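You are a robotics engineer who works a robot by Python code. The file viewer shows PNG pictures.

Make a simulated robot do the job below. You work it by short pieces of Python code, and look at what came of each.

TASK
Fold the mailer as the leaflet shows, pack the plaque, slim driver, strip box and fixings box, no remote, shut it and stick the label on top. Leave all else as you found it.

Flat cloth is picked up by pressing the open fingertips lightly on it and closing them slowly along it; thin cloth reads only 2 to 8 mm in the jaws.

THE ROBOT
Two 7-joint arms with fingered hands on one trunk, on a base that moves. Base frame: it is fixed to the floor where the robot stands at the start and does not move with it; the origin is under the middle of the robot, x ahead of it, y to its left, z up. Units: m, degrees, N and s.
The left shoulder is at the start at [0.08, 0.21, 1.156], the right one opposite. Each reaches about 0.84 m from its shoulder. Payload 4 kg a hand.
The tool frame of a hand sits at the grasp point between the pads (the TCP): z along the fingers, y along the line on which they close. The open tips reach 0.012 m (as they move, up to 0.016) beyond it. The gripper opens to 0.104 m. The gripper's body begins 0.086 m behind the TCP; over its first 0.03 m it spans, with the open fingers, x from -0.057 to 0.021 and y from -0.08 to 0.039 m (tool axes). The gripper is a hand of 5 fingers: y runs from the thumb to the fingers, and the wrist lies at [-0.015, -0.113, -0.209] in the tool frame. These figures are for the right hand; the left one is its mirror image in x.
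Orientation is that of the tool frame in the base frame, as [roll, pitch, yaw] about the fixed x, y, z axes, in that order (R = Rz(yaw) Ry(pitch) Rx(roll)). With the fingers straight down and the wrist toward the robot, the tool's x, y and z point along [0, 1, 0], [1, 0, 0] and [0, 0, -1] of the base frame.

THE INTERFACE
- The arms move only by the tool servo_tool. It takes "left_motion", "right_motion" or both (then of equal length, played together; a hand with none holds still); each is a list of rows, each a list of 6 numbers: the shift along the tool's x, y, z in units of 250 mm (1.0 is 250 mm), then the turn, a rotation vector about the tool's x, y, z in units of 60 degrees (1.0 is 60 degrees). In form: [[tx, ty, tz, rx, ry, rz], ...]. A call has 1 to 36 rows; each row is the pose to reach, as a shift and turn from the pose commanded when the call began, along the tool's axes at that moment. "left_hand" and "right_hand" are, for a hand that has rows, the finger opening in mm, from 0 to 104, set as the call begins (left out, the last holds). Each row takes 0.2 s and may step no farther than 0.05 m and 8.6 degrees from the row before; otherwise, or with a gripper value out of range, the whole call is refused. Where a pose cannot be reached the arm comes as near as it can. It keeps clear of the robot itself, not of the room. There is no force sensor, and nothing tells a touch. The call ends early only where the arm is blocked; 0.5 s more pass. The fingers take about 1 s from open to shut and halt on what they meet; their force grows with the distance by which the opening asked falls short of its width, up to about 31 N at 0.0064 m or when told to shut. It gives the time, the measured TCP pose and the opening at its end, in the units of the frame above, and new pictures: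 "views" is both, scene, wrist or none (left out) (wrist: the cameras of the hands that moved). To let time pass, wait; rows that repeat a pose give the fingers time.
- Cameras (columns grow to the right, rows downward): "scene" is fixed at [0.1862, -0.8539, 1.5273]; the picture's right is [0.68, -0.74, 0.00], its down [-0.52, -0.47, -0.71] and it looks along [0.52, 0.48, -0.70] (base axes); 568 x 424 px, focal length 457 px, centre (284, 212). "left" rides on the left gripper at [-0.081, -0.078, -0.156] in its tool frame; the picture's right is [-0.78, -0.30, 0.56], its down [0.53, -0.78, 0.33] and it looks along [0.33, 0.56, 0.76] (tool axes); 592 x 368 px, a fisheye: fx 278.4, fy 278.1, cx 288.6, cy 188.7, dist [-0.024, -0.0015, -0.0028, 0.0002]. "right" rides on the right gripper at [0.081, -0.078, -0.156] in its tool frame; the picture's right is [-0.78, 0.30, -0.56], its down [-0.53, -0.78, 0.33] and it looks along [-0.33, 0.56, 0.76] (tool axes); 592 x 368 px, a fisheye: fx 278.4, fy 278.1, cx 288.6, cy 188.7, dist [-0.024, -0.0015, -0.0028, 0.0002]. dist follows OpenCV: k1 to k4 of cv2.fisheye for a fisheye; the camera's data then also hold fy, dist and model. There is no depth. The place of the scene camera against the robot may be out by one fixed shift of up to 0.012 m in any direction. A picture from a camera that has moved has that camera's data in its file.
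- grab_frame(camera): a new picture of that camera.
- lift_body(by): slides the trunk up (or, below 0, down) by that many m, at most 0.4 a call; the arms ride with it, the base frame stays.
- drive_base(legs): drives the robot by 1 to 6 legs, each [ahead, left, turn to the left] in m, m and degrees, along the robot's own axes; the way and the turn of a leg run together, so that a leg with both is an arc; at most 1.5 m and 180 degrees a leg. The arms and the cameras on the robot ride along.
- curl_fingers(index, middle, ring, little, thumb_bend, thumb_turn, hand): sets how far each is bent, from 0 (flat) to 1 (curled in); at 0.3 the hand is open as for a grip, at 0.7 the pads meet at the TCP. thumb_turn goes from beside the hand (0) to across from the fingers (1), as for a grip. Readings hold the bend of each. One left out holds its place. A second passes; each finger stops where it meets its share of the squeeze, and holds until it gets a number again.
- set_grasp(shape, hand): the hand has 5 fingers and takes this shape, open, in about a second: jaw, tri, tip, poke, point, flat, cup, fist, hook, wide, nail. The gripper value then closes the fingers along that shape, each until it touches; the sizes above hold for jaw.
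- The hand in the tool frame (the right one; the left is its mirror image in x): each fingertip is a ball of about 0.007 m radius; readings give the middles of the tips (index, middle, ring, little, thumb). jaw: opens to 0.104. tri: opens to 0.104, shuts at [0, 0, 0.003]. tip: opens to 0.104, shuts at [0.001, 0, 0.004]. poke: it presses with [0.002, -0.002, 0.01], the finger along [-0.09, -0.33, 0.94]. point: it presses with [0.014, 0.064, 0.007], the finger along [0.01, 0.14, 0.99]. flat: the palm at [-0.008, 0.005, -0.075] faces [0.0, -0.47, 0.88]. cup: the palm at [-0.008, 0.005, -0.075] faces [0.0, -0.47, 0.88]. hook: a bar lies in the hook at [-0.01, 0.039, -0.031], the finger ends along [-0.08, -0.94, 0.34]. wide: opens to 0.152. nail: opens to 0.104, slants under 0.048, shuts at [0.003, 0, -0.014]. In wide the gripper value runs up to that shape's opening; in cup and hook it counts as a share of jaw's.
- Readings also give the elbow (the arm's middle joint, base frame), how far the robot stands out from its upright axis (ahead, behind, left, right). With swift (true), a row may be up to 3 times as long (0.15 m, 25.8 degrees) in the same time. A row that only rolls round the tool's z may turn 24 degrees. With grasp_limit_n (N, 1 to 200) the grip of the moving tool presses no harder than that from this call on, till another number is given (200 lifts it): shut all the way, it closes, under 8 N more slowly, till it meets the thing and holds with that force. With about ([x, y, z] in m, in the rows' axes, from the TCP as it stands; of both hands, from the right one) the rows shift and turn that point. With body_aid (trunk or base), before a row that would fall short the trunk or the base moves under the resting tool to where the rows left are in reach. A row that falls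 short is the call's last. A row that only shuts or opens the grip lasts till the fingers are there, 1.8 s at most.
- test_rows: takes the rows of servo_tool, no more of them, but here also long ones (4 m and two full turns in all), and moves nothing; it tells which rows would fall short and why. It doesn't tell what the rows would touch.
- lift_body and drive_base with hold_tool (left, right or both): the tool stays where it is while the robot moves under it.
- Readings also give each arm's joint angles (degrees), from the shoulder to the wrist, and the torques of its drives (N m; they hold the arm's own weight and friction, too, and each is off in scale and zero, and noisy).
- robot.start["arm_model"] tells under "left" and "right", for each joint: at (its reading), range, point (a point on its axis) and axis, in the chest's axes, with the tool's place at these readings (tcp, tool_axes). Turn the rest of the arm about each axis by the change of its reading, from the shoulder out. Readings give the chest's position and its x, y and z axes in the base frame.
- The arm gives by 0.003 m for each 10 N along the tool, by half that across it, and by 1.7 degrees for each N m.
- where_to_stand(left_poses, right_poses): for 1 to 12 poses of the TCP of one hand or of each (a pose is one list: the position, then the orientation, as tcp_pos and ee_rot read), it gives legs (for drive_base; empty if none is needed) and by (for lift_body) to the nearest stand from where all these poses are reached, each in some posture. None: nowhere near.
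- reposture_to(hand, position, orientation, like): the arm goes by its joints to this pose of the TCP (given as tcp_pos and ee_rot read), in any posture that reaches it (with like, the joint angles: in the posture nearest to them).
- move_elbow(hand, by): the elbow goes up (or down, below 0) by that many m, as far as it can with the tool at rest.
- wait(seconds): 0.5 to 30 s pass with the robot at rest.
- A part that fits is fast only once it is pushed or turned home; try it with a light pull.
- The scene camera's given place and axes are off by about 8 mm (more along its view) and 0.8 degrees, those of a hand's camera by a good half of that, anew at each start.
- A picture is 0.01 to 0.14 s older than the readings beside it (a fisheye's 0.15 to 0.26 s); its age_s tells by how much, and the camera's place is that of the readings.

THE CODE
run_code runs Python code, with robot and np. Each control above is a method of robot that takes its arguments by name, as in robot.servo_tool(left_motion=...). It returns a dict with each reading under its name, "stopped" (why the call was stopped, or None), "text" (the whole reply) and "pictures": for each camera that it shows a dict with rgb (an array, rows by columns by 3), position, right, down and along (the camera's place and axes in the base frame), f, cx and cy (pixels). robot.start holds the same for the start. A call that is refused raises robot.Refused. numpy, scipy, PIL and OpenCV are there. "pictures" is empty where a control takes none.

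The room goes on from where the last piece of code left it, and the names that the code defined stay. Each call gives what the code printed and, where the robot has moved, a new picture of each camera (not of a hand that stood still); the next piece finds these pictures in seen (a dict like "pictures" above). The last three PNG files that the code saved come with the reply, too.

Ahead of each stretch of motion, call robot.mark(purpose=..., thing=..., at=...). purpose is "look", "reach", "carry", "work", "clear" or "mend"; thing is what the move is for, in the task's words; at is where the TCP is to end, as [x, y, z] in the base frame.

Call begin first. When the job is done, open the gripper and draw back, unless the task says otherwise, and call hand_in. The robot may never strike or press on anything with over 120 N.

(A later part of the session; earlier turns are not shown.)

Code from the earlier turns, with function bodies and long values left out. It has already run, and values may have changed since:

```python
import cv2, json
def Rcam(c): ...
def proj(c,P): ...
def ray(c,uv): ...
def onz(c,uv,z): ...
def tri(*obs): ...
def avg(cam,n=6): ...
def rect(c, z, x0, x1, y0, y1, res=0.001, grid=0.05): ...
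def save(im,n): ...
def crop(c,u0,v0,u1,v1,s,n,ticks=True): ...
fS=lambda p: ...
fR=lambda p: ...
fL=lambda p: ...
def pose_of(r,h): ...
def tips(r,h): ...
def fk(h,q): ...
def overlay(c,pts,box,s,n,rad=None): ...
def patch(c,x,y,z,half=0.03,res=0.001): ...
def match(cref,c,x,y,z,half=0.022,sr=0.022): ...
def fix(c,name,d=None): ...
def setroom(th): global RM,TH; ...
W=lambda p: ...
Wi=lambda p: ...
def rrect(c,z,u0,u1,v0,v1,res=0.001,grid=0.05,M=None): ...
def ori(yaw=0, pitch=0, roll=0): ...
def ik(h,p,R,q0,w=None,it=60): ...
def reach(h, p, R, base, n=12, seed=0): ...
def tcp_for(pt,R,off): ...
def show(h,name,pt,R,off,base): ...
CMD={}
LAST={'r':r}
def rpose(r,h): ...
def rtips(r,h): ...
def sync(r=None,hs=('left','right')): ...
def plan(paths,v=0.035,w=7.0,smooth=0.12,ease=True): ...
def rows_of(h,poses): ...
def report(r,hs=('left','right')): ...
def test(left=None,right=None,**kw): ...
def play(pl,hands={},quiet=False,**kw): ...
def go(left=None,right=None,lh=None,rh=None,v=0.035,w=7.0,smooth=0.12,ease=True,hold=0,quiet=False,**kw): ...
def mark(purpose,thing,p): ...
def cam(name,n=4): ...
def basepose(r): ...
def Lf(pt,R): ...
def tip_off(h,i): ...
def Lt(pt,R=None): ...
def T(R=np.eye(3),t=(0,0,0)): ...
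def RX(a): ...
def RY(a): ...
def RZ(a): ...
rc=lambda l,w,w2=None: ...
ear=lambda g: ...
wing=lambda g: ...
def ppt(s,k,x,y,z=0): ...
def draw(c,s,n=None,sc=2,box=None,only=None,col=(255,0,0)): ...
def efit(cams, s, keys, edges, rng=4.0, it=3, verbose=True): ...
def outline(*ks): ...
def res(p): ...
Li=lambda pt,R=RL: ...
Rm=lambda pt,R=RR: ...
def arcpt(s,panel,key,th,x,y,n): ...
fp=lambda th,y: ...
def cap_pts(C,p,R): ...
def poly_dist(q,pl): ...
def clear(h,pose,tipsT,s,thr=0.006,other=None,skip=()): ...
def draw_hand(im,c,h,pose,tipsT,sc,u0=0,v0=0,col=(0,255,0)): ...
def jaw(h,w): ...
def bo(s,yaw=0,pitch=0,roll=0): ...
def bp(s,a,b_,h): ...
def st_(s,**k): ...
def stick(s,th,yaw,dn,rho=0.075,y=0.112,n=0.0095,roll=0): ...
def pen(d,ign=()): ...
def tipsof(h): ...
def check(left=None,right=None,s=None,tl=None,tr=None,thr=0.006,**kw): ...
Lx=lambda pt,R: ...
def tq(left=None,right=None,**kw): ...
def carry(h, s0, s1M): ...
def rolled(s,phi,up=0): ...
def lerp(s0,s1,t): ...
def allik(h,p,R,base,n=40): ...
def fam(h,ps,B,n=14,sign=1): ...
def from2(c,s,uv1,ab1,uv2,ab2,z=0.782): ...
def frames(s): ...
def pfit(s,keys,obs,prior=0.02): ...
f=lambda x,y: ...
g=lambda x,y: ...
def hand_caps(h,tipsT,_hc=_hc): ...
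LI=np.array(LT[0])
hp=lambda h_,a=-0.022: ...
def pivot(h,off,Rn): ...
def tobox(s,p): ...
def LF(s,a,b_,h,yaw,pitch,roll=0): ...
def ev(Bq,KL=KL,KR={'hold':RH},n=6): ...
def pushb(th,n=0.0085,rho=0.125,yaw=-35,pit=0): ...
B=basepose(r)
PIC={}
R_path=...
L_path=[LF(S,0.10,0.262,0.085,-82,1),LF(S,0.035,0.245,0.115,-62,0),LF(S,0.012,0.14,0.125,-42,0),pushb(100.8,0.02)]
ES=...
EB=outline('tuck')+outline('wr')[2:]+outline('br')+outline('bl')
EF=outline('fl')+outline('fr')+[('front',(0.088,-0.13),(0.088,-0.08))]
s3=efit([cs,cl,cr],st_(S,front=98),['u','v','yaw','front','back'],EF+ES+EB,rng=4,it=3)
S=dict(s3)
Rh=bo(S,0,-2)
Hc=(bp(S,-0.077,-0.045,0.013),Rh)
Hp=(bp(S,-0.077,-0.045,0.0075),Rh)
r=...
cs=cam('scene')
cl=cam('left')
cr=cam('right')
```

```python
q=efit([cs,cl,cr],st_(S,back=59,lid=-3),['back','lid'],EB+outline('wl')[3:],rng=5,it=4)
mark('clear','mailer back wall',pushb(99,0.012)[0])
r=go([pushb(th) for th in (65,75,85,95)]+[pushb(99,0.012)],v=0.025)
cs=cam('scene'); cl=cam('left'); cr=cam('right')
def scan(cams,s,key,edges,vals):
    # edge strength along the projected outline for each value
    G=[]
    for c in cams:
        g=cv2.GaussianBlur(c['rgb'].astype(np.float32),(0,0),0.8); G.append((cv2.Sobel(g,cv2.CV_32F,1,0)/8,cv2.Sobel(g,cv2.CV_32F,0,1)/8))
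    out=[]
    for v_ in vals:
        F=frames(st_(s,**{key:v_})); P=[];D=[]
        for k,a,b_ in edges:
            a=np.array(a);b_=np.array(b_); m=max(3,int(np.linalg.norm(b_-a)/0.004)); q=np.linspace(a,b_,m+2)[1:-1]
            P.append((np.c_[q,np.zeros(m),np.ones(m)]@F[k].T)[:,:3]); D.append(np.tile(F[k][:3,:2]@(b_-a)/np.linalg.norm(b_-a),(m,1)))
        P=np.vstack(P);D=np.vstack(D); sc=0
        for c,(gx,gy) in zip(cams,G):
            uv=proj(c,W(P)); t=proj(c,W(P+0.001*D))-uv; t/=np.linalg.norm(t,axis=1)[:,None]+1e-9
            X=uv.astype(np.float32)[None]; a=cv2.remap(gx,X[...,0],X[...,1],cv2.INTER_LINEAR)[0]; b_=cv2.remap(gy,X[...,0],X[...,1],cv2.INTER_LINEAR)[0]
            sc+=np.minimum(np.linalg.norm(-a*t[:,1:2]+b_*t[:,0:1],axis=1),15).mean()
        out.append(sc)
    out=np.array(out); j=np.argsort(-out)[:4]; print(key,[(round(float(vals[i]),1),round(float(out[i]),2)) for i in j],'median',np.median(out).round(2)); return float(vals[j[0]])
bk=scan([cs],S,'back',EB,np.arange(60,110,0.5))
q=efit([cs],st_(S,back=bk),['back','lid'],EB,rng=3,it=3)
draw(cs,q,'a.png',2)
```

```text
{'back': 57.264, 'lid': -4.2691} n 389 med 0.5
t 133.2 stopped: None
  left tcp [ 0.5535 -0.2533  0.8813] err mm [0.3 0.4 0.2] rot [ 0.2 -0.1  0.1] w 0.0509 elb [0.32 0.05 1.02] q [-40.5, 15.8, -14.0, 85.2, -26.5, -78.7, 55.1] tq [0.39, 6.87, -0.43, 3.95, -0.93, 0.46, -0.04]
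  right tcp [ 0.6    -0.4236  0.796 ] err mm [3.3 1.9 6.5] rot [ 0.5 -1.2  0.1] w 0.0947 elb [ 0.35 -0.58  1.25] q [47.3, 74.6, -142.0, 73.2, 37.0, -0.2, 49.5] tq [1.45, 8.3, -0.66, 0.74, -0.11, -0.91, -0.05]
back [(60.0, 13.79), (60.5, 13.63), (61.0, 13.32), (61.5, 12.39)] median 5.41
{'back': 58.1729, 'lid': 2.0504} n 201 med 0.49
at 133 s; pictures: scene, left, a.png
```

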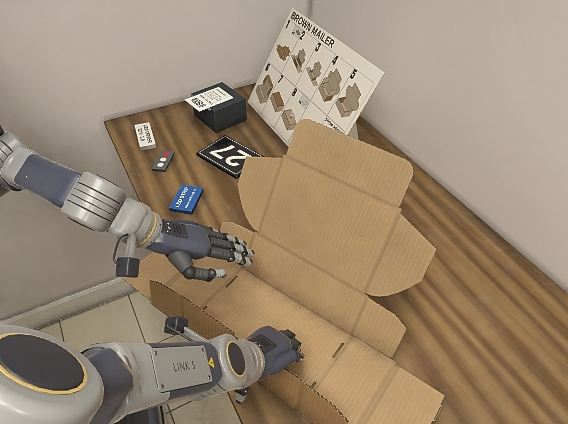

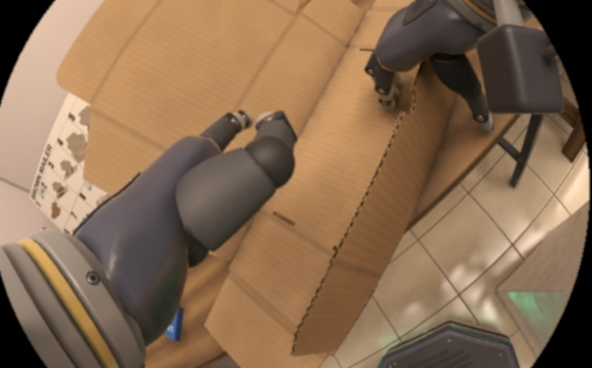

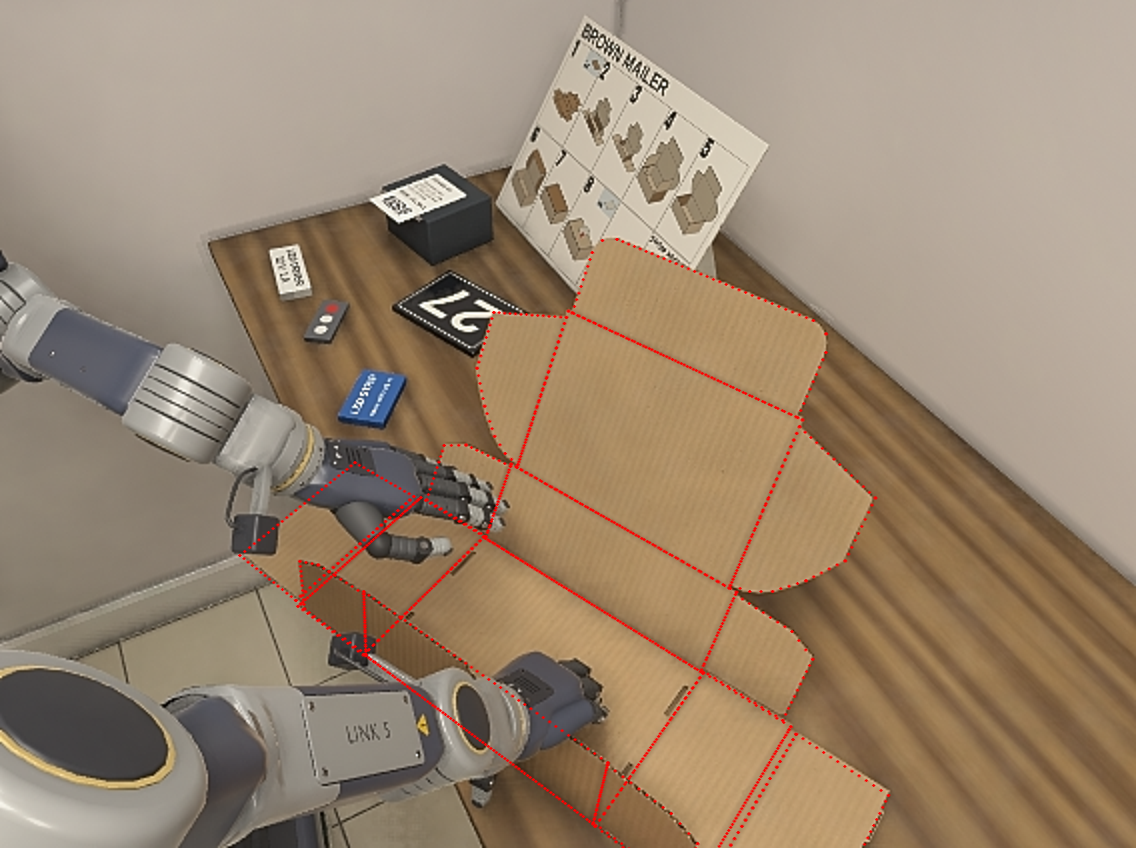

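```python
S.update(back=59.3,lid=0)
Lp=[LF(S,0.035,0.19,0.12,-55,0),LF(S,0.07,0.245,0.10,-80,0),LF(S,0.155,0.245,0.06,-100,4),LF(S,0.168,0.17,0.047,-106,6),stick(S,52,-106,22,0.068,0.112)]
check(Lp,None,S)
for th in (59,65,72,80,88): print(th,clear('left',stick(S,th,-106,22+(th-59)*0.14,0.068,0.112),tipsof('left'),st_(S,back=th),0.012))
```

```text
left 17 {'tt-bl': (-8, 15), 'palm-wl': (2, 16)}
17 rows: every row is in reach
left fingertips at the last pose, as now bent (base frame): [[0.621, -0.419, 0.829], [0.641, -0.433, 0.824], [0.664, -0.428, 0.829], [0.689, -0.406, 0.833], [0.602, -0.359, 0.85]]
59 {'f0-back': 3, 't0-back': 0, 'f0-bl': -2, 't0-bl': -1, 'tt-bl': 2, 'f0-lid': 10, 't0-lid': 5, 'palm-wl': -6, 'f0-wl': -1, 't0-wl': 1}
65 {'f0-back': 4, 't0-back': 1, 'f0-bl': 0, 't0-bl': 1, 'tt-bl': 2, 'f0-lid': 10, 't0-lid': 5, 'palm-wl': -2, 'f0-wl': 1, 't0-wl': 3}
72 {'f0-back': 5, 't0-back': 1, 'f0-bl': 2, 't0-bl': 2, 'tt-bl': 1, 'f0-lid': 11, 't0-lid': 6, 'palm-wl': 3, 'f0-wl': 3, 't0-wl': 5}
80 {'f0-back': 7, 't0-back': 1, 'f0-bl': 5, 't0-bl': 4, 'tt-bl': 0, 't0-lid': 7, 'palm-wl': 9, 'f0-wl': 5, 't0-wl': 7}
88 {'f0-back': 9, 't0-back': 1, 'f0-bl': 7, 't0-bl': 5, 'tt-bl': 1, 't0-lid': 8, 'f0-wl': 8, 't0-wl': 9, 'tt-wl': 11}
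at 133 s; pictures: scene
```

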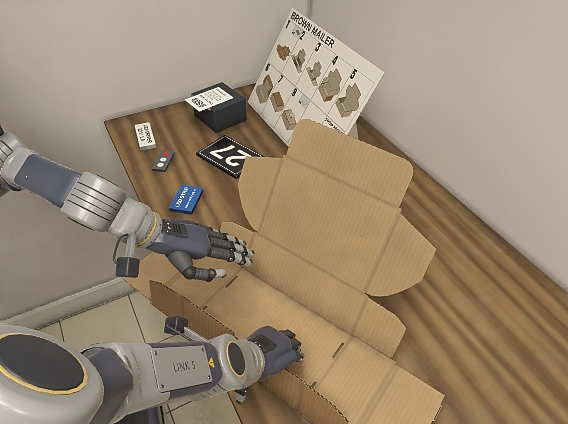

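```python
for yaw,dn in ((-115,20),(-120,20),(-120,26),(-125,24)):
    print(yaw,dn)
    for th in (59,72,88): print('  ',th,clear('left',stick(S,th,yaw,dn,0.07,0.112),tipsof('left'),st_(S,back=th),0.010))
    Lp=[LF(S,0.035,0.19,0.12,-58,0),LF(S,0.075,0.25,0.10,-85,2),LF(S,0.17,0.245,0.06,yaw+10,28-dn),LF(S,0.178,0.17,0.05,yaw,28-dn),stick(S,52,yaw,dn,0.07,0.112)]
    check(Lp,None,S)
```

```text
-115 20
   59 {'f0-back': 6, 't0-back': 1, 'f0-bl': 4, 't0-bl': 3, 'tt-bl': -6, 't0-lid': 4, 'palm-wl': 2, 'f0-wl': 2, 't0-wl': 4}
   72 {'f0-back': 9, 't0-back': 0, 'f0-bl': 8, 't0-bl': 5, 'tt-bl': -5, 't0-lid': 7, 'f0-wl': 7, 't0-wl': 8}
   88 {'t0-back': 0, 't0-bl': 8, 'tt-bl': -1, 't0-lid': 9}
left 18 {'tt-bl': (-5, 17)}
18 rows: every row is in reach
left fingertips at the last pose, as now bent (base frame): [[0.622, -0.419, 0.831], [0.64, -0.436, 0.826], [0.663, -0.435, 0.83], [0.692, -0.417, 0.834], [0.613, -0.356, 0.849]]
-120 20
   59 {'f0-back': 7, 't0-back': 0, 'f0-bl': 6, 't0-bl': 4, 'tt-bl': -4, 't0-lid': 5, 'palm-wl': 7, 'f0-wl': 4, 't0-wl': 5}
   72 {'t0-back': 0, 't0-bl': 7, 'tt-bl': -1, 't0-lid': 8, 'f0-wl': 9, 't0-wl': 9}
   88 {'t0-back': 0, 't0-bl': 9, 'tt-bl': 3}
left 18 {'tt-bl': (1, 17)}
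18 rows: every row is in reach
left fingertips at the last pose, as now bent (base frame): [[0.622, -0.419, 0.831], [0.638, -0.437, 0.826], [0.661, -0.439, 0.83], [0.692, -0.423, 0.834], [0.618, -0.356, 0.849]]
-120 26
   59 {'f0-back': 5, 't0-back': 1, 'f0-bl': 6, 't0-bl': 3, 'tt-bl': 0, 'f0-lid': 8, 't0-lid': 3, 'palm-wl': 1, 'f0-wl': 1, 't0-wl': 3}
   72 {'f0-back': 9, 't0-back': 0, 'f0-bl': 9, 't0-bl': 6, 'tt-bl': 2, 't0-lid': 6, 'f0-wl': 7, 't0-wl': 7}
   88 {'t0-back': 0, 't0-bl': 9, 'tt-bl': 6, 't0-lid': 9}
left 18 {'tt-bl': (1, 17)}
18 rows: every row is in reach
left fingertips at the last pose, as now bent (base frame): [[0.622, -0.419, 0.831], [0.638, -0.437, 0.825], [0.662, -0.438, 0.83], [0.691, -0.423, 0.836], [0.617, -0.358, 0.855]]
-125 24
   59 {'f0-back': 7, 't0-back': 0, 'f0-bl': 8, 't0-bl': 5, 'tt-bl': 2, 'f0-lid': 9, 't0-lid': 4, 'palm-wl': 7, 'f0-wl': 4, 't0-wl': 5}
   72 {'t0-back': 0, 't0-bl': 7, 'tt-bl': 5, 't0-lid': 7, 'f0-wl': 10, 't0-wl': 9}
   88 {'t0-back': 0, 't0-bl': 9, 'tt-bl': 9, 't0-lid': 10}
left 19 {}
19 rows: left hand would fall short: row 19 (row 19: joint 4 at its end (1 is at the shoulder); short by 0.009 m and 0.0 degrees; the last pose is in reach with the trunk moved by -0.15 m; with body_aid the robot looks for a place from which the rows are in reach)
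left fingertips at the last pose, as now bent (base frame): [[0.622, -0.419, 0.831], [0.636, -0.438, 0.826], [0.66, -0.442, 0.83], [0.691, -0.429, 0.835], [0.623, -0.357, 0.853]]
at 133 s; pictures: scene
```

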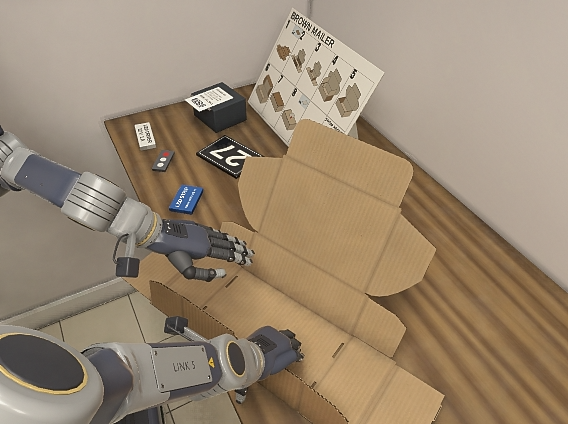

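```python
import itertools
tl=tipsof('left'); res=[]
Fs={th:frames(st_(S,back=th)) for th in (59,72,88)}
for yaw,dn,rho,roll in itertools.product((-104,-110,-115),(10,16,22),(0.06,0.07,0.078),(-30,-15,0,15,30)):
    m=99;wk=''
    for th in (59,88):
        d=clear('left',stick(S,th,yaw,dn,rho,0.116,0.0095,roll),tl,Fs[th],0.02)
        for k,v_ in d.items():
            if not k.startswith('t0') and v_<m: m=v_;wk=k
    res.append((m,wk,yaw,dn,rho,roll))
res.sort(key=lambda t:-t[0]); print(res[:14])
```

```text
[(8, 'tt-bl', -115, 10, 0.078, -30), (6, 'f0-wl', -104, 22, 0.07, -30), (6, 'tt-wl', -110, 16, 0.078, -30), (6, 'tt-wl', -110, 22, 0.07, -30), (6, 'tt-bl', -115, 16, 0.078, -15), (5, 'tt-wl', -104, 16, 0.078, -30), (5, 'tt-bl', -110, 10, 0.078, -30), (5, 'tt-bl', -115, 16, 0.07, -30), (5, 'f0-wl', -115, 22, 0.078, -15), (4, 'tt-bl', -104, 10, 0.078, -30), (4, 'tt-bl', -110, 16, 0.078, -15), (4, 'tt-wl', -115, 16, 0.078, -30), (3, 'tt-bl', -110, 16, 0.07, -30), (3, 'f0-wl', -110, 22, 0.078, -15)]
at 133 s; pictures: none, as the robot has not moved
```

```python
sk=lambda th: stick(S,th,-113,16,0.077,0.115,0.0095,-15)
p52=sk(53); ax=p52[1]@np.array([0,0.88,0.47])
Lp=[LF(S,0.035,0.19,0.12,-58,0),LF(S,0.075,0.25,0.105,-85,4,-5),LF(S,0.165,0.245,0.075,-106,10,-12),(p52[0]-0.05*ax+bp(S,0.004,0,-0.006)-bp(S,0,0,0),p52[1]),p52]
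check(Lp,None,S)
print(tq(Lp+[sk(th) for th in (60,70,80,90)])[1])
```

```text
left 18 {'tt-bl': (4, 17)}
18 rows: left hand would fall short: row 16, 17, 18 (row 16: joint 4 at its end (1 is at the shoulder); short by 0.01 m and 1.0 degrees; the last pose is in reach with the trunk moved by -0.15 m; with body_aid the robot looks for a place from which the rows are in reach)
left fingertips at the last pose, as now bent (base frame): [[0.625, -0.415, 0.837], [0.641, -0.432, 0.828], [0.665, -0.43, 0.825], [0.693, -0.41, 0.821], [0.619, -0.354, 0.859]]
left hand would fall short: row 16, 17 (row 16: joint 4 at its end (1 is at the shoulder); short by 0.019 m and 1.0 degrees; another posture of the arm reaches the last pose; with body_aid the robot looks for a place from which the rows are in reach)
at 133 s; pictures: scene
```

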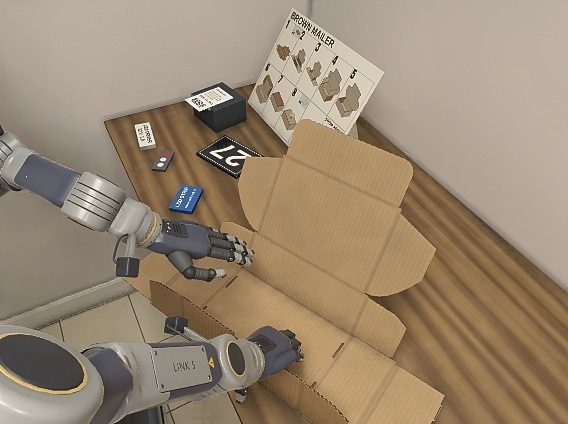

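```python
for yaw,dn,rho,roll in ((-104,22,0.07,-30),(-104,24,0.07,-22),(-108,24,0.07,-22),(-100,24,0.068,-30)):
    sk=lambda th: stick(S,th,yaw,dn,rho,0.116,0.0095,roll)
    p52=sk(53); ax=p52[1]@np.array([0,0.88,0.47])
    Lp=[LF(S,0.035,0.19,0.12,-58,0),LF(S,0.075,0.25,0.105,-83,2,roll/3),LF(S,0.16,0.245,0.085,yaw+4,28-dn,roll*0.8),(p52[0]-0.05*ax+bp(S,0.004,0,-0.004)-bp(S,0,0,0),p52[1]),p52]
    print(yaw,dn,rho,roll); check(Lp,None,S)
    for th in (59,72,88): print('  ',th,clear('left',sk(th),tl,Fs[th],0.010))
    print([round(x[0]) for x in reach('left',*p52,B,n=4)])
```

```text
-104 22 0.07 -30
left 17 {'tt-bl': (3, 16)}
17 rows: left hand would fall short: row 15, 16, 17 (row 15: joint 4 at its end (1 is at the shoulder); short by 0.009 m and 1.0 degrees; the last pose is in reach with the trunk moved by -0.15 m; with body_aid the robot looks for a place from which the rows are in reach)
left fingertips at the last pose, as now bent (base frame): [[0.621, -0.415, 0.832], [0.636, -0.428, 0.816], [0.658, -0.422, 0.809], [0.682, -0.399, 0.802], [0.614, -0.358, 0.864]]
   59 {'t0-back': 1, 'f0-bl': 7, 't0-bl': 4, 'tt-bl': 7, 't0-lid': 7, 'f0-wl': 6, 't0-wl': 7, 'tt-wl': 10}
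   72 {'t0-back': 0, 't0-bl': 5, 'tt-bl': 8, 't0-lid': 9, 'tt-wl': 6}
   88 {'t0-back': 0, 't0-bl': 7, 'tt-wl': 6}
[]
-104 24 0.07 -22
left 17 {'tt-bl': (1, 16)}
17 rows: every row is in reach
left fingertips at the last pose, as now bent (base frame): [[0.621, -0.415, 0.832], [0.638, -0.428, 0.819], [0.661, -0.422, 0.814], [0.685, -0.399, 0.811], [0.61, -0.358, 0.863]]
   59 {'f0-back': 9, 't0-back': 1, 'f0-bl': 5, 't0-bl': 3, 'tt-bl': 7, 't0-lid': 6, 'palm-wl': 5, 'f0-wl': 3, 't0-wl': 5}
   72 {'t0-back': 0, 'f0-bl': 9, 't0-bl': 5, 'tt-bl': 7, 't0-lid': 8, 'f0-wl': 8, 't0-wl': 9, 'tt-wl': 8}
   88 {'t0-back': 0, 't0-bl': 6, 'tt-bl': 9, 't0-lid': 10, 'tt-wl': 5}
[9, 9, 9, 9]
-108 24 0.07 -22
left 17 {'tt-bl': (3, 16)}
17 rows: left hand would fall short: row 16, 17 (row 16: joint 4 at its end (1 is at the shoulder); short by 0.012 m and 0.0 degrees; the last pose is in reach with the trunk moved by -0.15 m; with body_aid the robot looks for a place from which the rows are in reach)
left fingertips at the last pose, as now bent (base frame): [[0.621, -0.415, 0.832], [0.637, -0.429, 0.819], [0.66, -0.425, 0.814], [0.686, -0.404, 0.811], [0.614, -0.357, 0.863]]
   59 {'f0-back': 9, 't0-back': 1, 'f0-bl': 7, 't0-bl': 3, 'tt-bl': 6, 't0-lid': 6, 'palm-wl': 9, 'f0-wl': 4, 't0-wl': 6, 'tt-wl': 10}
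   72 {'t0-back': 0, 't0-bl': 5, 'tt-bl': 7, 't0-lid': 8, 'f0-wl': 9, 't0-wl': 10, 'tt-wl': 6}
   88 {'t0-back': 0, 't0-bl': 7, 'tt-wl': 7}
[]
-100 24 0.068 -30
left 17 {'tt-bl': (2, 16)}
17 rows: every row is in reach
left fingertips at the last pose, as now bent (base frame): [[0.62, -0.415, 0.83], [0.635, -0.426, 0.815], [0.657, -0.419, 0.807], [0.68, -0.394, 0.801], [0.609, -0.359, 0.864]]
   59 {'f0-back': 9, 't0-back': 1, 'f0-bl': 4, 't0-bl': 3, 'tt-bl': 7, 't0-lid': 8, 'palm-wl': 8, 'f0-wl': 5, 't0-wl': 7}
   72 {'t0-back': 0, 'f0-bl': 8, 't0-bl': 5, 'tt-bl': 7, 't0-lid': 10, 'f0-wl': 10, 'tt-wl': 7}
   88 {'t0-back': 0, 't0-bl': 6, 'tt-bl': 9, 'tt-wl': 4}
[]
at 133 s; pictures: scene
```

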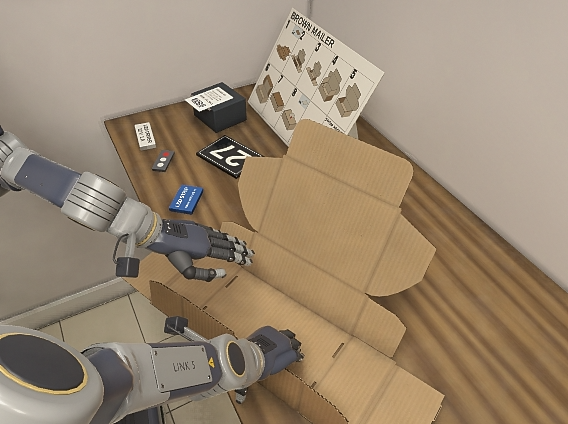

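```python
def wk(th,n=0.0095,x=0.06,yaw=-98,pit=0):
    R=bo(S,yaw,pit); return (tcp_for(ppt(st_(S,back=th),'wl',x,-0.085,-n),R,LI),R)
Lp=[LF(S,0.045,0.19,0.125,-58,0),LF(S,0.11,0.235,0.13,-80,0),wk(56,0.015,0.108),wk(57,0.012,0.06)]
check(Lp,None,S)
for th in (59,72,88): print('  ',th,clear('left',wk(th),tl,Fs[th],0.012))
print(tq(Lp+[wk(th) for th in (60,70,80,92)])[1])
```

```text
left 14 {'f0-wl': (4, 13), 't0-wl': (5, 13)}
14 rows: every row is in reach
left fingertips at the last pose, as now bent (base frame): [[0.668, -0.343, 0.92], [0.69, -0.354, 0.914], [0.712, -0.346, 0.919], [0.734, -0.321, 0.926], [0.641, -0.289, 0.946]]
   59 {'f0-wl': -2, 't0-wl': -4, 'f1-wl': 12}
   72 {'f0-wl': 0, 't0-wl': -1}
   88 {'f0-wl': 5, 't0-wl': 1}
every row is in reach
at 133 s; pictures: scene
```

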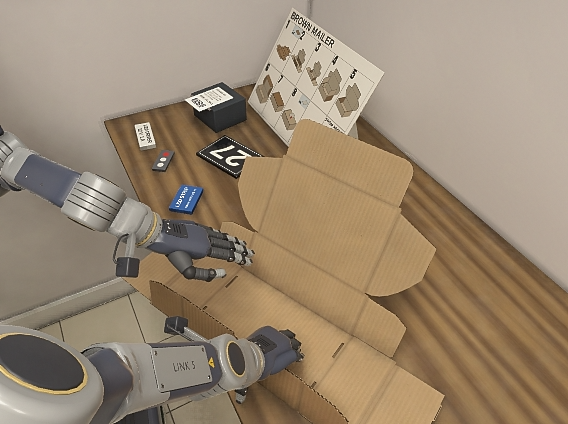

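```python
mark('mend','mailer back wall',wk(94)[0])
Lp=[LF(S,0.045,0.19,0.125,-58,0),LF(S,0.11,0.237,0.13,-80,0),wk(56,0.017,0.110),wk(56,0.013,0.058)]
arc=[wk(th,x=0.056) for th in (64,74,84,94)]
r=go(Lp+arc,v=[0.035,0.035,0.03,0.025,0.025,0.025,0.025,0.02])
cs=cam('scene'); cl=cam('left'); cr=cam('right')
bk=scan([cs],S,'back',outline('br'),np.arange(60,110,0.5))
ld=scan([cs],st_(S,back=bk),'lid',outline('tuck')+outline('wr')[2:],np.arange(-10,25,0.5))
q=efit([cs],st_(S,back=bk,lid=ld),['back','lid'],EB,rng=3,it=3)
draw(cs,q,'a.png',2); draw(cl,q,'b.png',2); draw(cr,q,'c.png',2)
```

```text
t 137.9 stopped: None
  left tcp [ 0.6313 -0.059   0.9301] err mm [1.1 1.1 0.9] rot [-0.1 -0.1  0.3] w 0.051 elb [0.33 0.05 1.02] q [-18.3, 17.0, 27.1, 94.8, 27.2, -96.0, -65.0] tq [0.89, 6.8, -0.96, 3.44, 1.04, 0.16, -0.07]
  right tcp [ 0.5998 -0.4236  0.7962] err mm [3.1 1.8 6.7] rot [ 0.4 -1.3  0. ] w 0.0941 elb [ 0.35 -0.58  1.24] q [47.4, 74.7, -142.0, 73.2, 37.0, -0.2, 49.5] tq [1.21, 7.98, -0.41, 0.86, -0.14, -0.78, -0.07]
back [(91.0, 10.54), (91.5, 10.32), (90.5, 10.03), (88.0, 10.01)] median 7.0
lid [(1.5, 11.25), (2.0, 9.3), (1.0, 8.66), (2.5, 7.85)] median 3.67
{'back': 91.3193, 'lid': 1.1582} n 198 med 0.29
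at 138 s; pictures: scene, left, a.png, b.png, c.png
```

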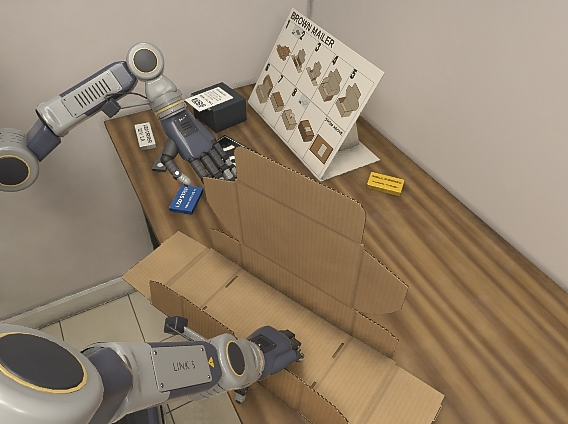

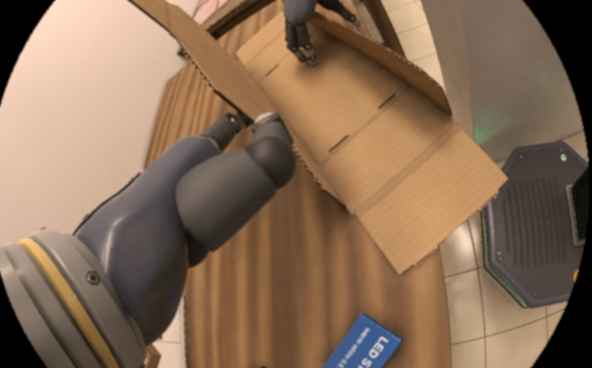

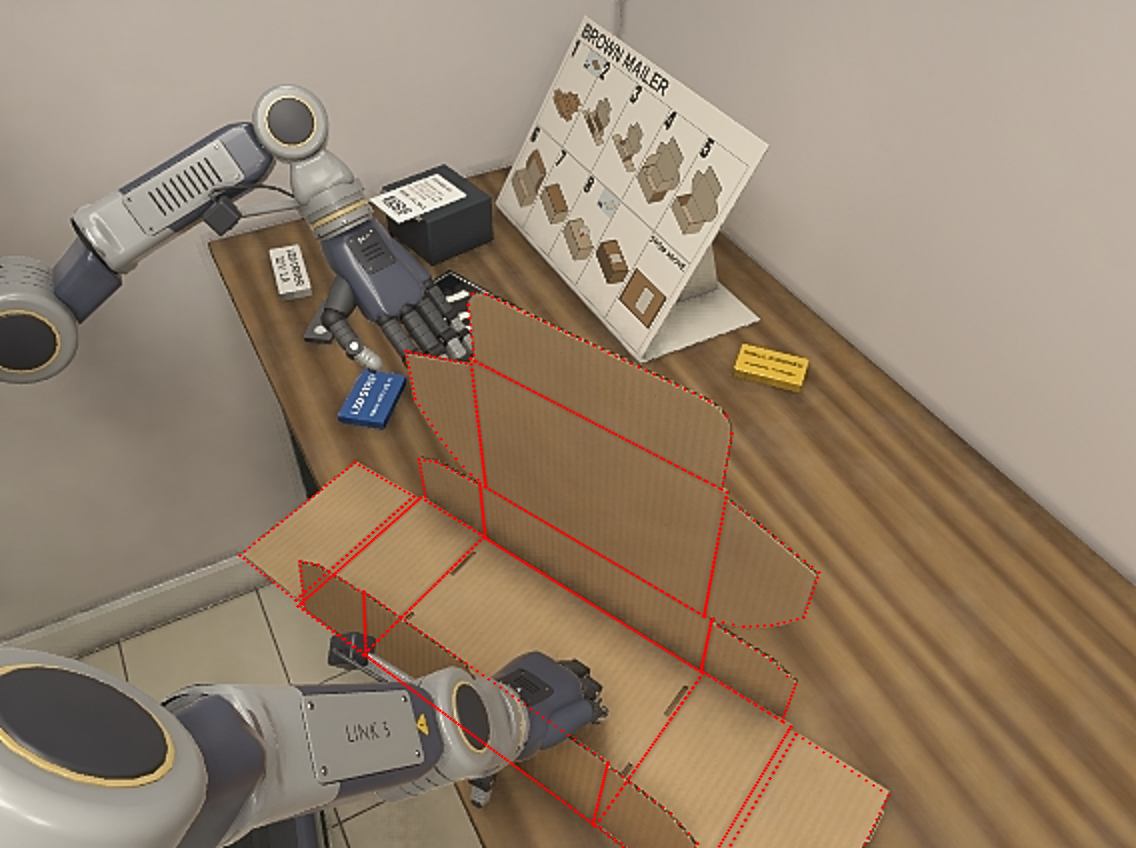

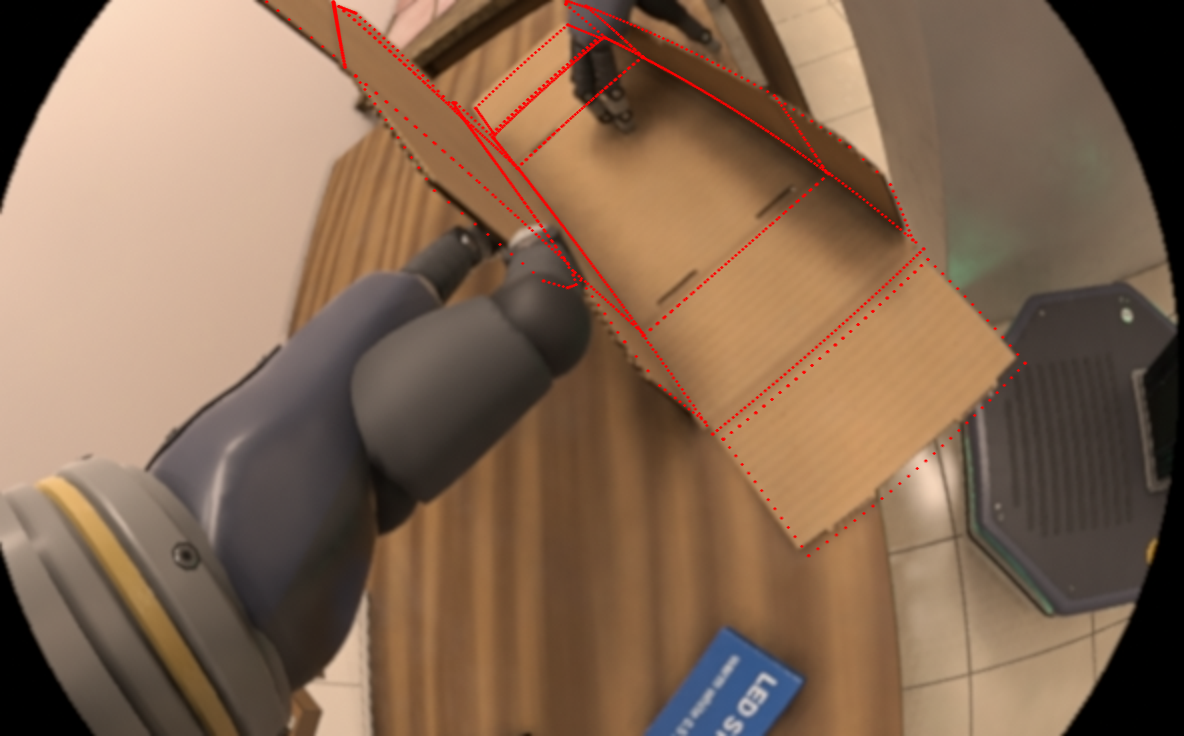

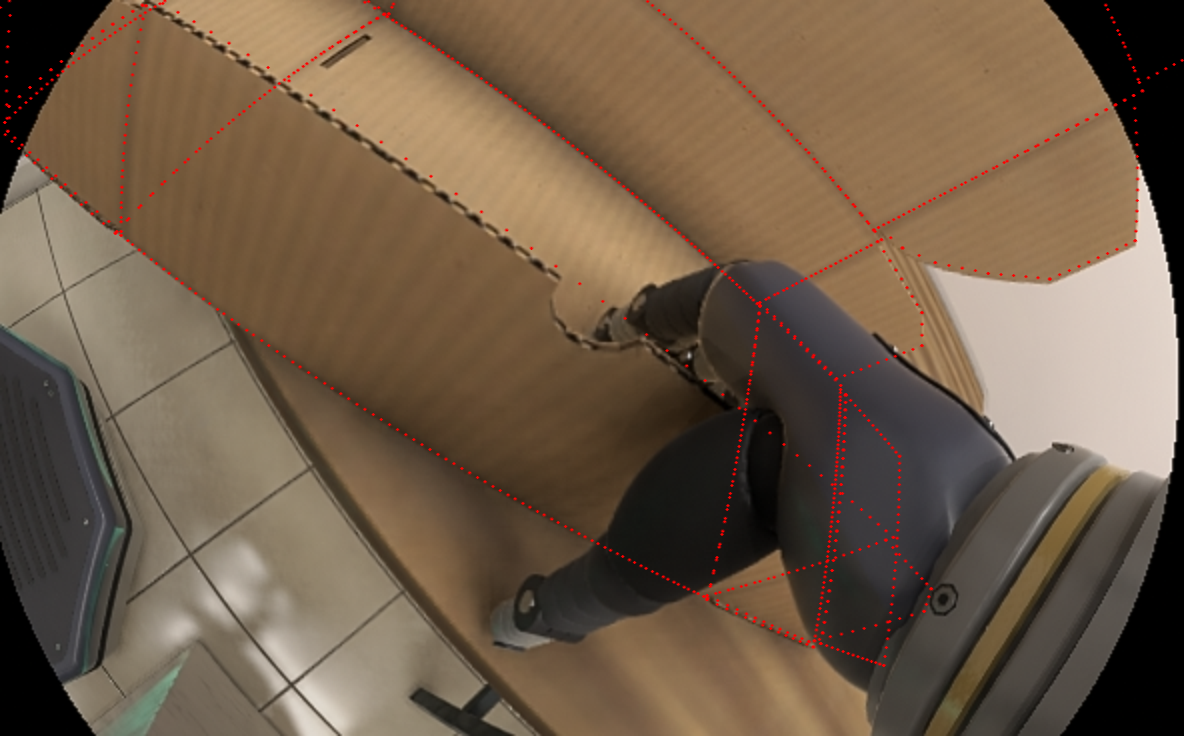

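```python
def pushp(s,panel,x,y,R,tips,n=0.0085,side=-1,idx=(0,1,2,3)):
    # TCP pose that sets the leading fingertip on the outer (side=-1) or inner (+1) face of a panel at (x,y)
    F=frames(s)[panel]; Tt=(np.array(tips)[list(idx)]@R.T)@F[:3,:3]; d=side*Tt[:,2]; w=np.exp(-(d-d.min())/0.003); w/=w.sum()
    ref=np.array([w@Tt[:,0],w@Tt[:,1],side*d.min()])
    return (F[:3,:3]@(np.array([x,y,side*n])-ref)+F[:3,3],R)
S.update(back=90,lid=0)
tl=tipsof('left')
def ebl(th,n=0.0085,x=0.066): 
    yaw=np.interp(th,[0,45,90,130],[-108,-104,-88,-58]); return pushp(st_(S,bl=th),'bl',x,-0.022,bo(S,yaw,-10),tl,n)
Lp=[wk(89,0.02,0.075,-101,-2),LF(S,0.128,0.215,0.08,-106,-8),ebl(0,0.02)]
check(Lp,None,S)
for th in (0,30,60,90,110,128): print(th,clear('left',ebl(th),tl,st_(S,bl=th),0.012,other=('right',CMD['right'],tipsof('right'))))
print(tq(Lp+[ebl(th) for th in (0,30,60,90,110,128)])[1])
```

```text
left 7 {'t0-wl': (-1, 0)}
7 rows: every row is in reach
left fingertips at the last pose, as now bent (base frame): [[0.583, -0.338, 0.804], [0.602, -0.351, 0.796], [0.625, -0.349, 0.803], [0.651, -0.329, 0.814], [0.564, -0.285, 0.839]]
0 {'f0-bl': 7, 't0-bl': -1, 't1-table': 9}
30 {'t0-bl': -1, 't1-bl': 8, 't1-sl': 7, 't1-table': 9}
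60 {'t0-bl': -1, 't1-bl': -1, 't1-sl': 11}
90 {'t0-bl': 8, 't1-bl': -1, 't2-bl': 7}
110 {'thumb-fl': -1, 'tt-fl': 0, 't0-bl': 10, 't1-bl': -1, 't2-bl': 5}
128 {'thumb-front': 2, 'tt-front': -5, 'thumb-fl': -6, 'tt-fl': -8, 't0-bl': 12, 't1-bl': -1, 't2-bl': 3}
every row is in reach
at 138 s; pictures: scene
```

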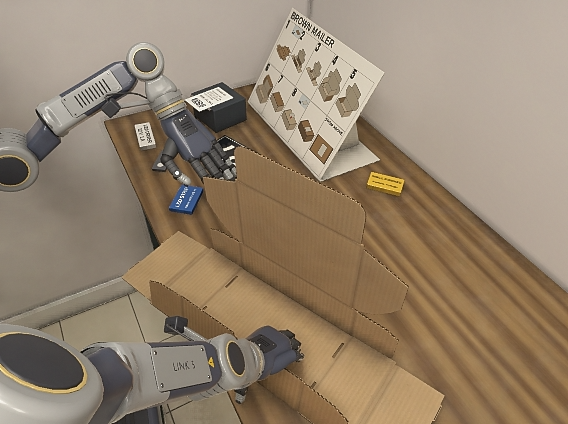

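```python
mark('reach','mailer back-left ear',ebl(0,0.022)[0])
r=go([wk(89,0.018,0.085,-101,-2),LF(S,0.135,0.218,0.085,-106,-8),ebl(0,0.022)],v=[0.02,0.035,0.03])
cs=cam('scene'); cl=cam('left'); cr=cam('right')
bk=scan([cs],S,'back',EB,np.arange(55,110,0.5))
q=efit([cs],st_(S,back=bk),['back','lid'],EB,rng=3,it=3)
draw(cs,q,'a.png',2); draw(cl,q,'b.png',2)
```

```text
t 140.0 stopped: None
  left tcp [ 0.661  -0.0281  0.7954] err mm [ 0.3  1.  -0.5] rot [-0.1  0.1  0.1] w 0.051 elb [0.36 0.05 1.03] q [-12.2, 22.9, 24.9, 64.1, 17.8, -82.5, -86.0] tq [0.74, 7.45, -0.83, 3.97, 0.89, 0.03, -0.09]
  right tcp [ 0.5995 -0.4235  0.7965] err mm [2.7 2.  7. ] rot [ 0.4 -1.3  0.1] w 0.0946 elb [ 0.35 -0.58  1.24] q [47.6, 74.7, -141.9, 73.4, 36.9, -0.3, 49.4] tq [0.42, 7.87, -0.56, 0.08, -0.02, -0.68, 0.0]
back [(76.0, 13.54), (75.5, 13.49), (75.0, 12.89), (76.5, 12.14)] median 5.55
{'back': 74.2635, 'lid': 1.9528} n 207 med 0.31
at 140 s; pictures: scene, left, a.png, b.png
```

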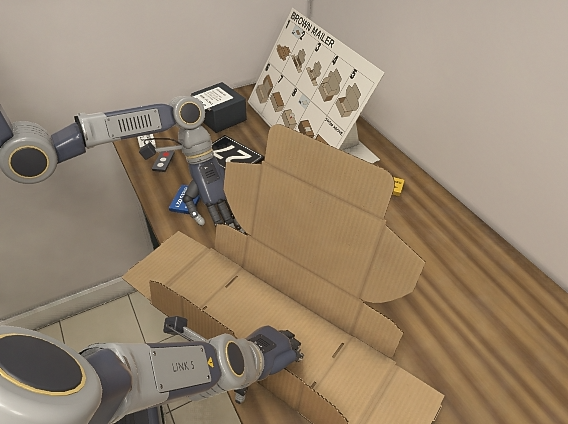

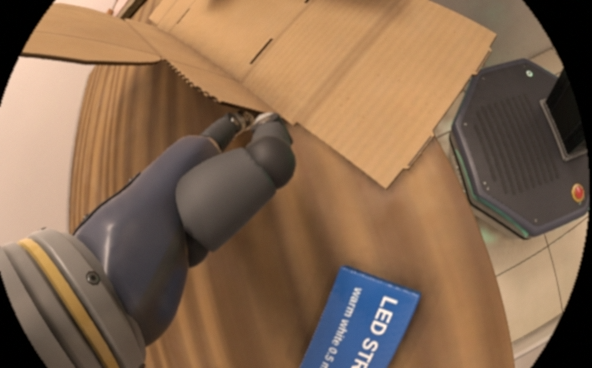

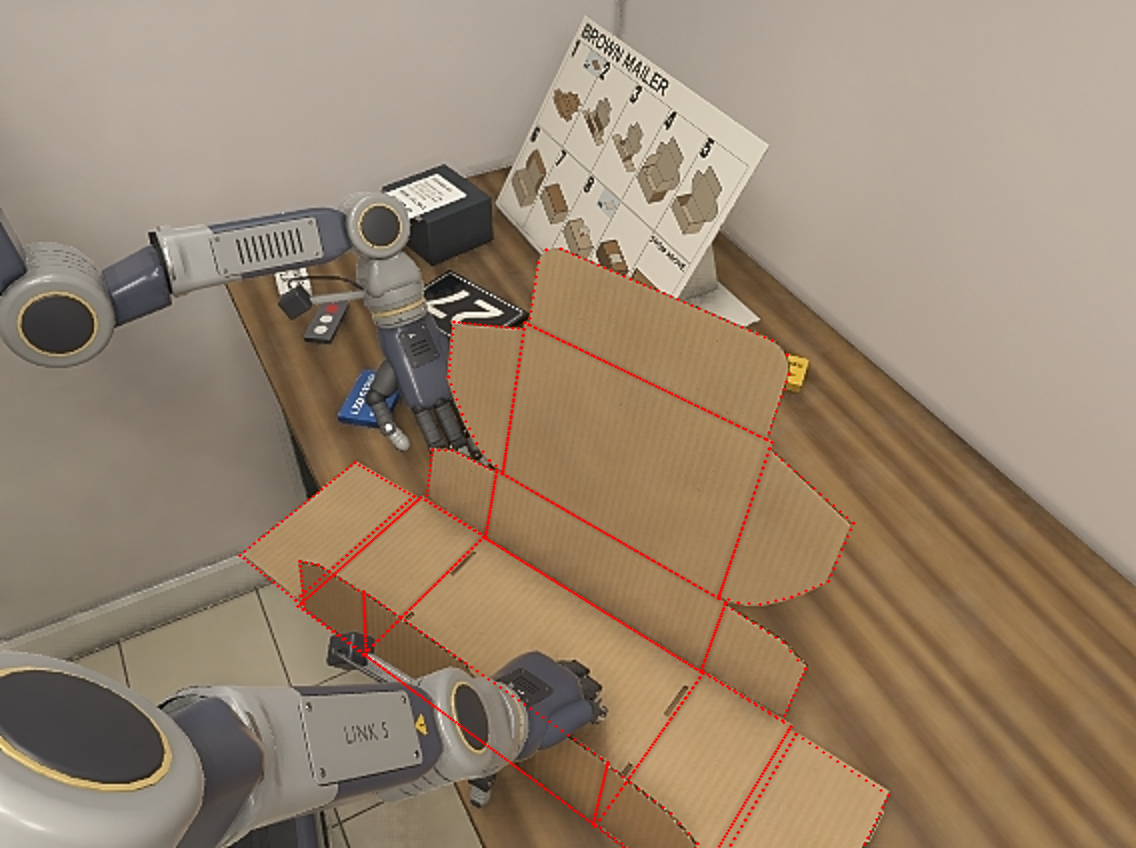

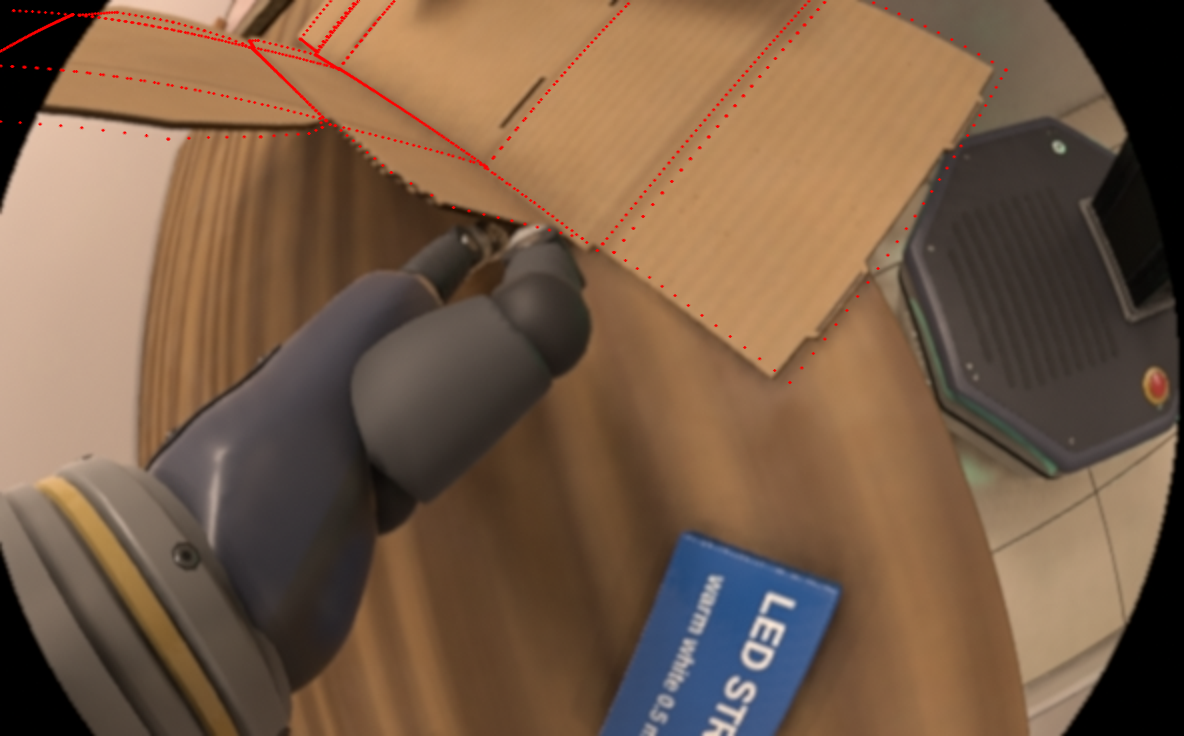

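```python
PIC['l2']=cl
S.update(back=75.5)
def ek(th,n=0.0085): return pushp(st_(S,back=th),'bl',0.028,-0.068,bo(S,-108,-4),tl,n,idx=(0,))
Lp=[ek(75.5,0.016)]+[ek(th) for th in (80,90,101.5)]
check([Lp[0]],None,S)
for th in (76,88,101): print(th,clear('left',ek(th),tl,st_(S,back=th),0.012))
print(tq(Lp)[1])
```

```text
left 2 {}
2 rows: every row is in reach
left fingertips at the last pose, as now bent (base frame): [[0.599, -0.374, 0.844], [0.619, -0.388, 0.837], [0.642, -0.385, 0.843], [0.667, -0.365, 0.852], [0.581, -0.319, 0.874]]
76 {'f0-bl': 5, 't0-bl': -1}
88 {'f0-bl': 8, 't0-bl': -1}
101 {'f0-bl': 12, 't0-bl': -1}
every row is in reach
at 140 s; pictures: scene
```

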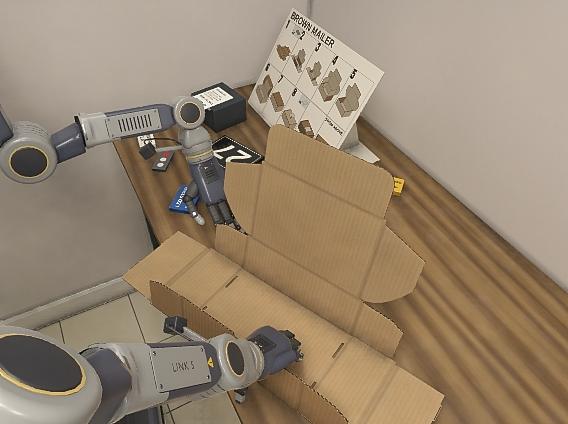

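```python
mark('work','mailer back wall',Lp[-1][0])
r=go(Lp,v=[0.025,0.015,0.012,0.012])
def fitback(cs,lo=55,hi=125):
    bk=scan([cs],S,'back',EB,np.arange(lo,hi,0.5)); return efit([cs],st_(S,back=bk),['back'],EB,rng=2.5,it=2)['back']
cs=cam('scene'); bk=fitback(cs); cl=cam('left')
draw(cs,st_(S,back=bk),'a.png',2); draw(cl,st_(S,back=bk),'b.png',2)
```

```text
t 141.6 stopped: None
  left tcp [ 0.6528 -0.0752  0.8328] err mm [0.3 1.2 0.8] rot [-0.2 -0.   0.2] w 0.0516 elb [0.35 0.04 1.03] q [-17.0, 21.6, 25.0, 71.1, 23.7, -84.8, -80.6] tq [0.01, 7.51, -1.02, 3.49, 1.19, -0.2, -0.1]
  right tcp [ 0.5996 -0.4236  0.7961] err mm [2.9 1.8 6.6] rot [ 0.4 -1.3  0. ] w 0.0942 elb [ 0.35 -0.58  1.24] q [47.5, 74.7, -142.0, 73.4, 36.9, -0.3, 49.5] tq [0.58, 8.41, -0.3, 0.53, -0.04, -0.64, -0.03]
back [(120.0, 11.13), (120.5, 8.44), (96.0, 8.15), (119.0, 8.07)] median 5.09
{'back': 119.9712} n 187 med 0.54
at 142 s; pictures: scene, left, a.png, b.png
```

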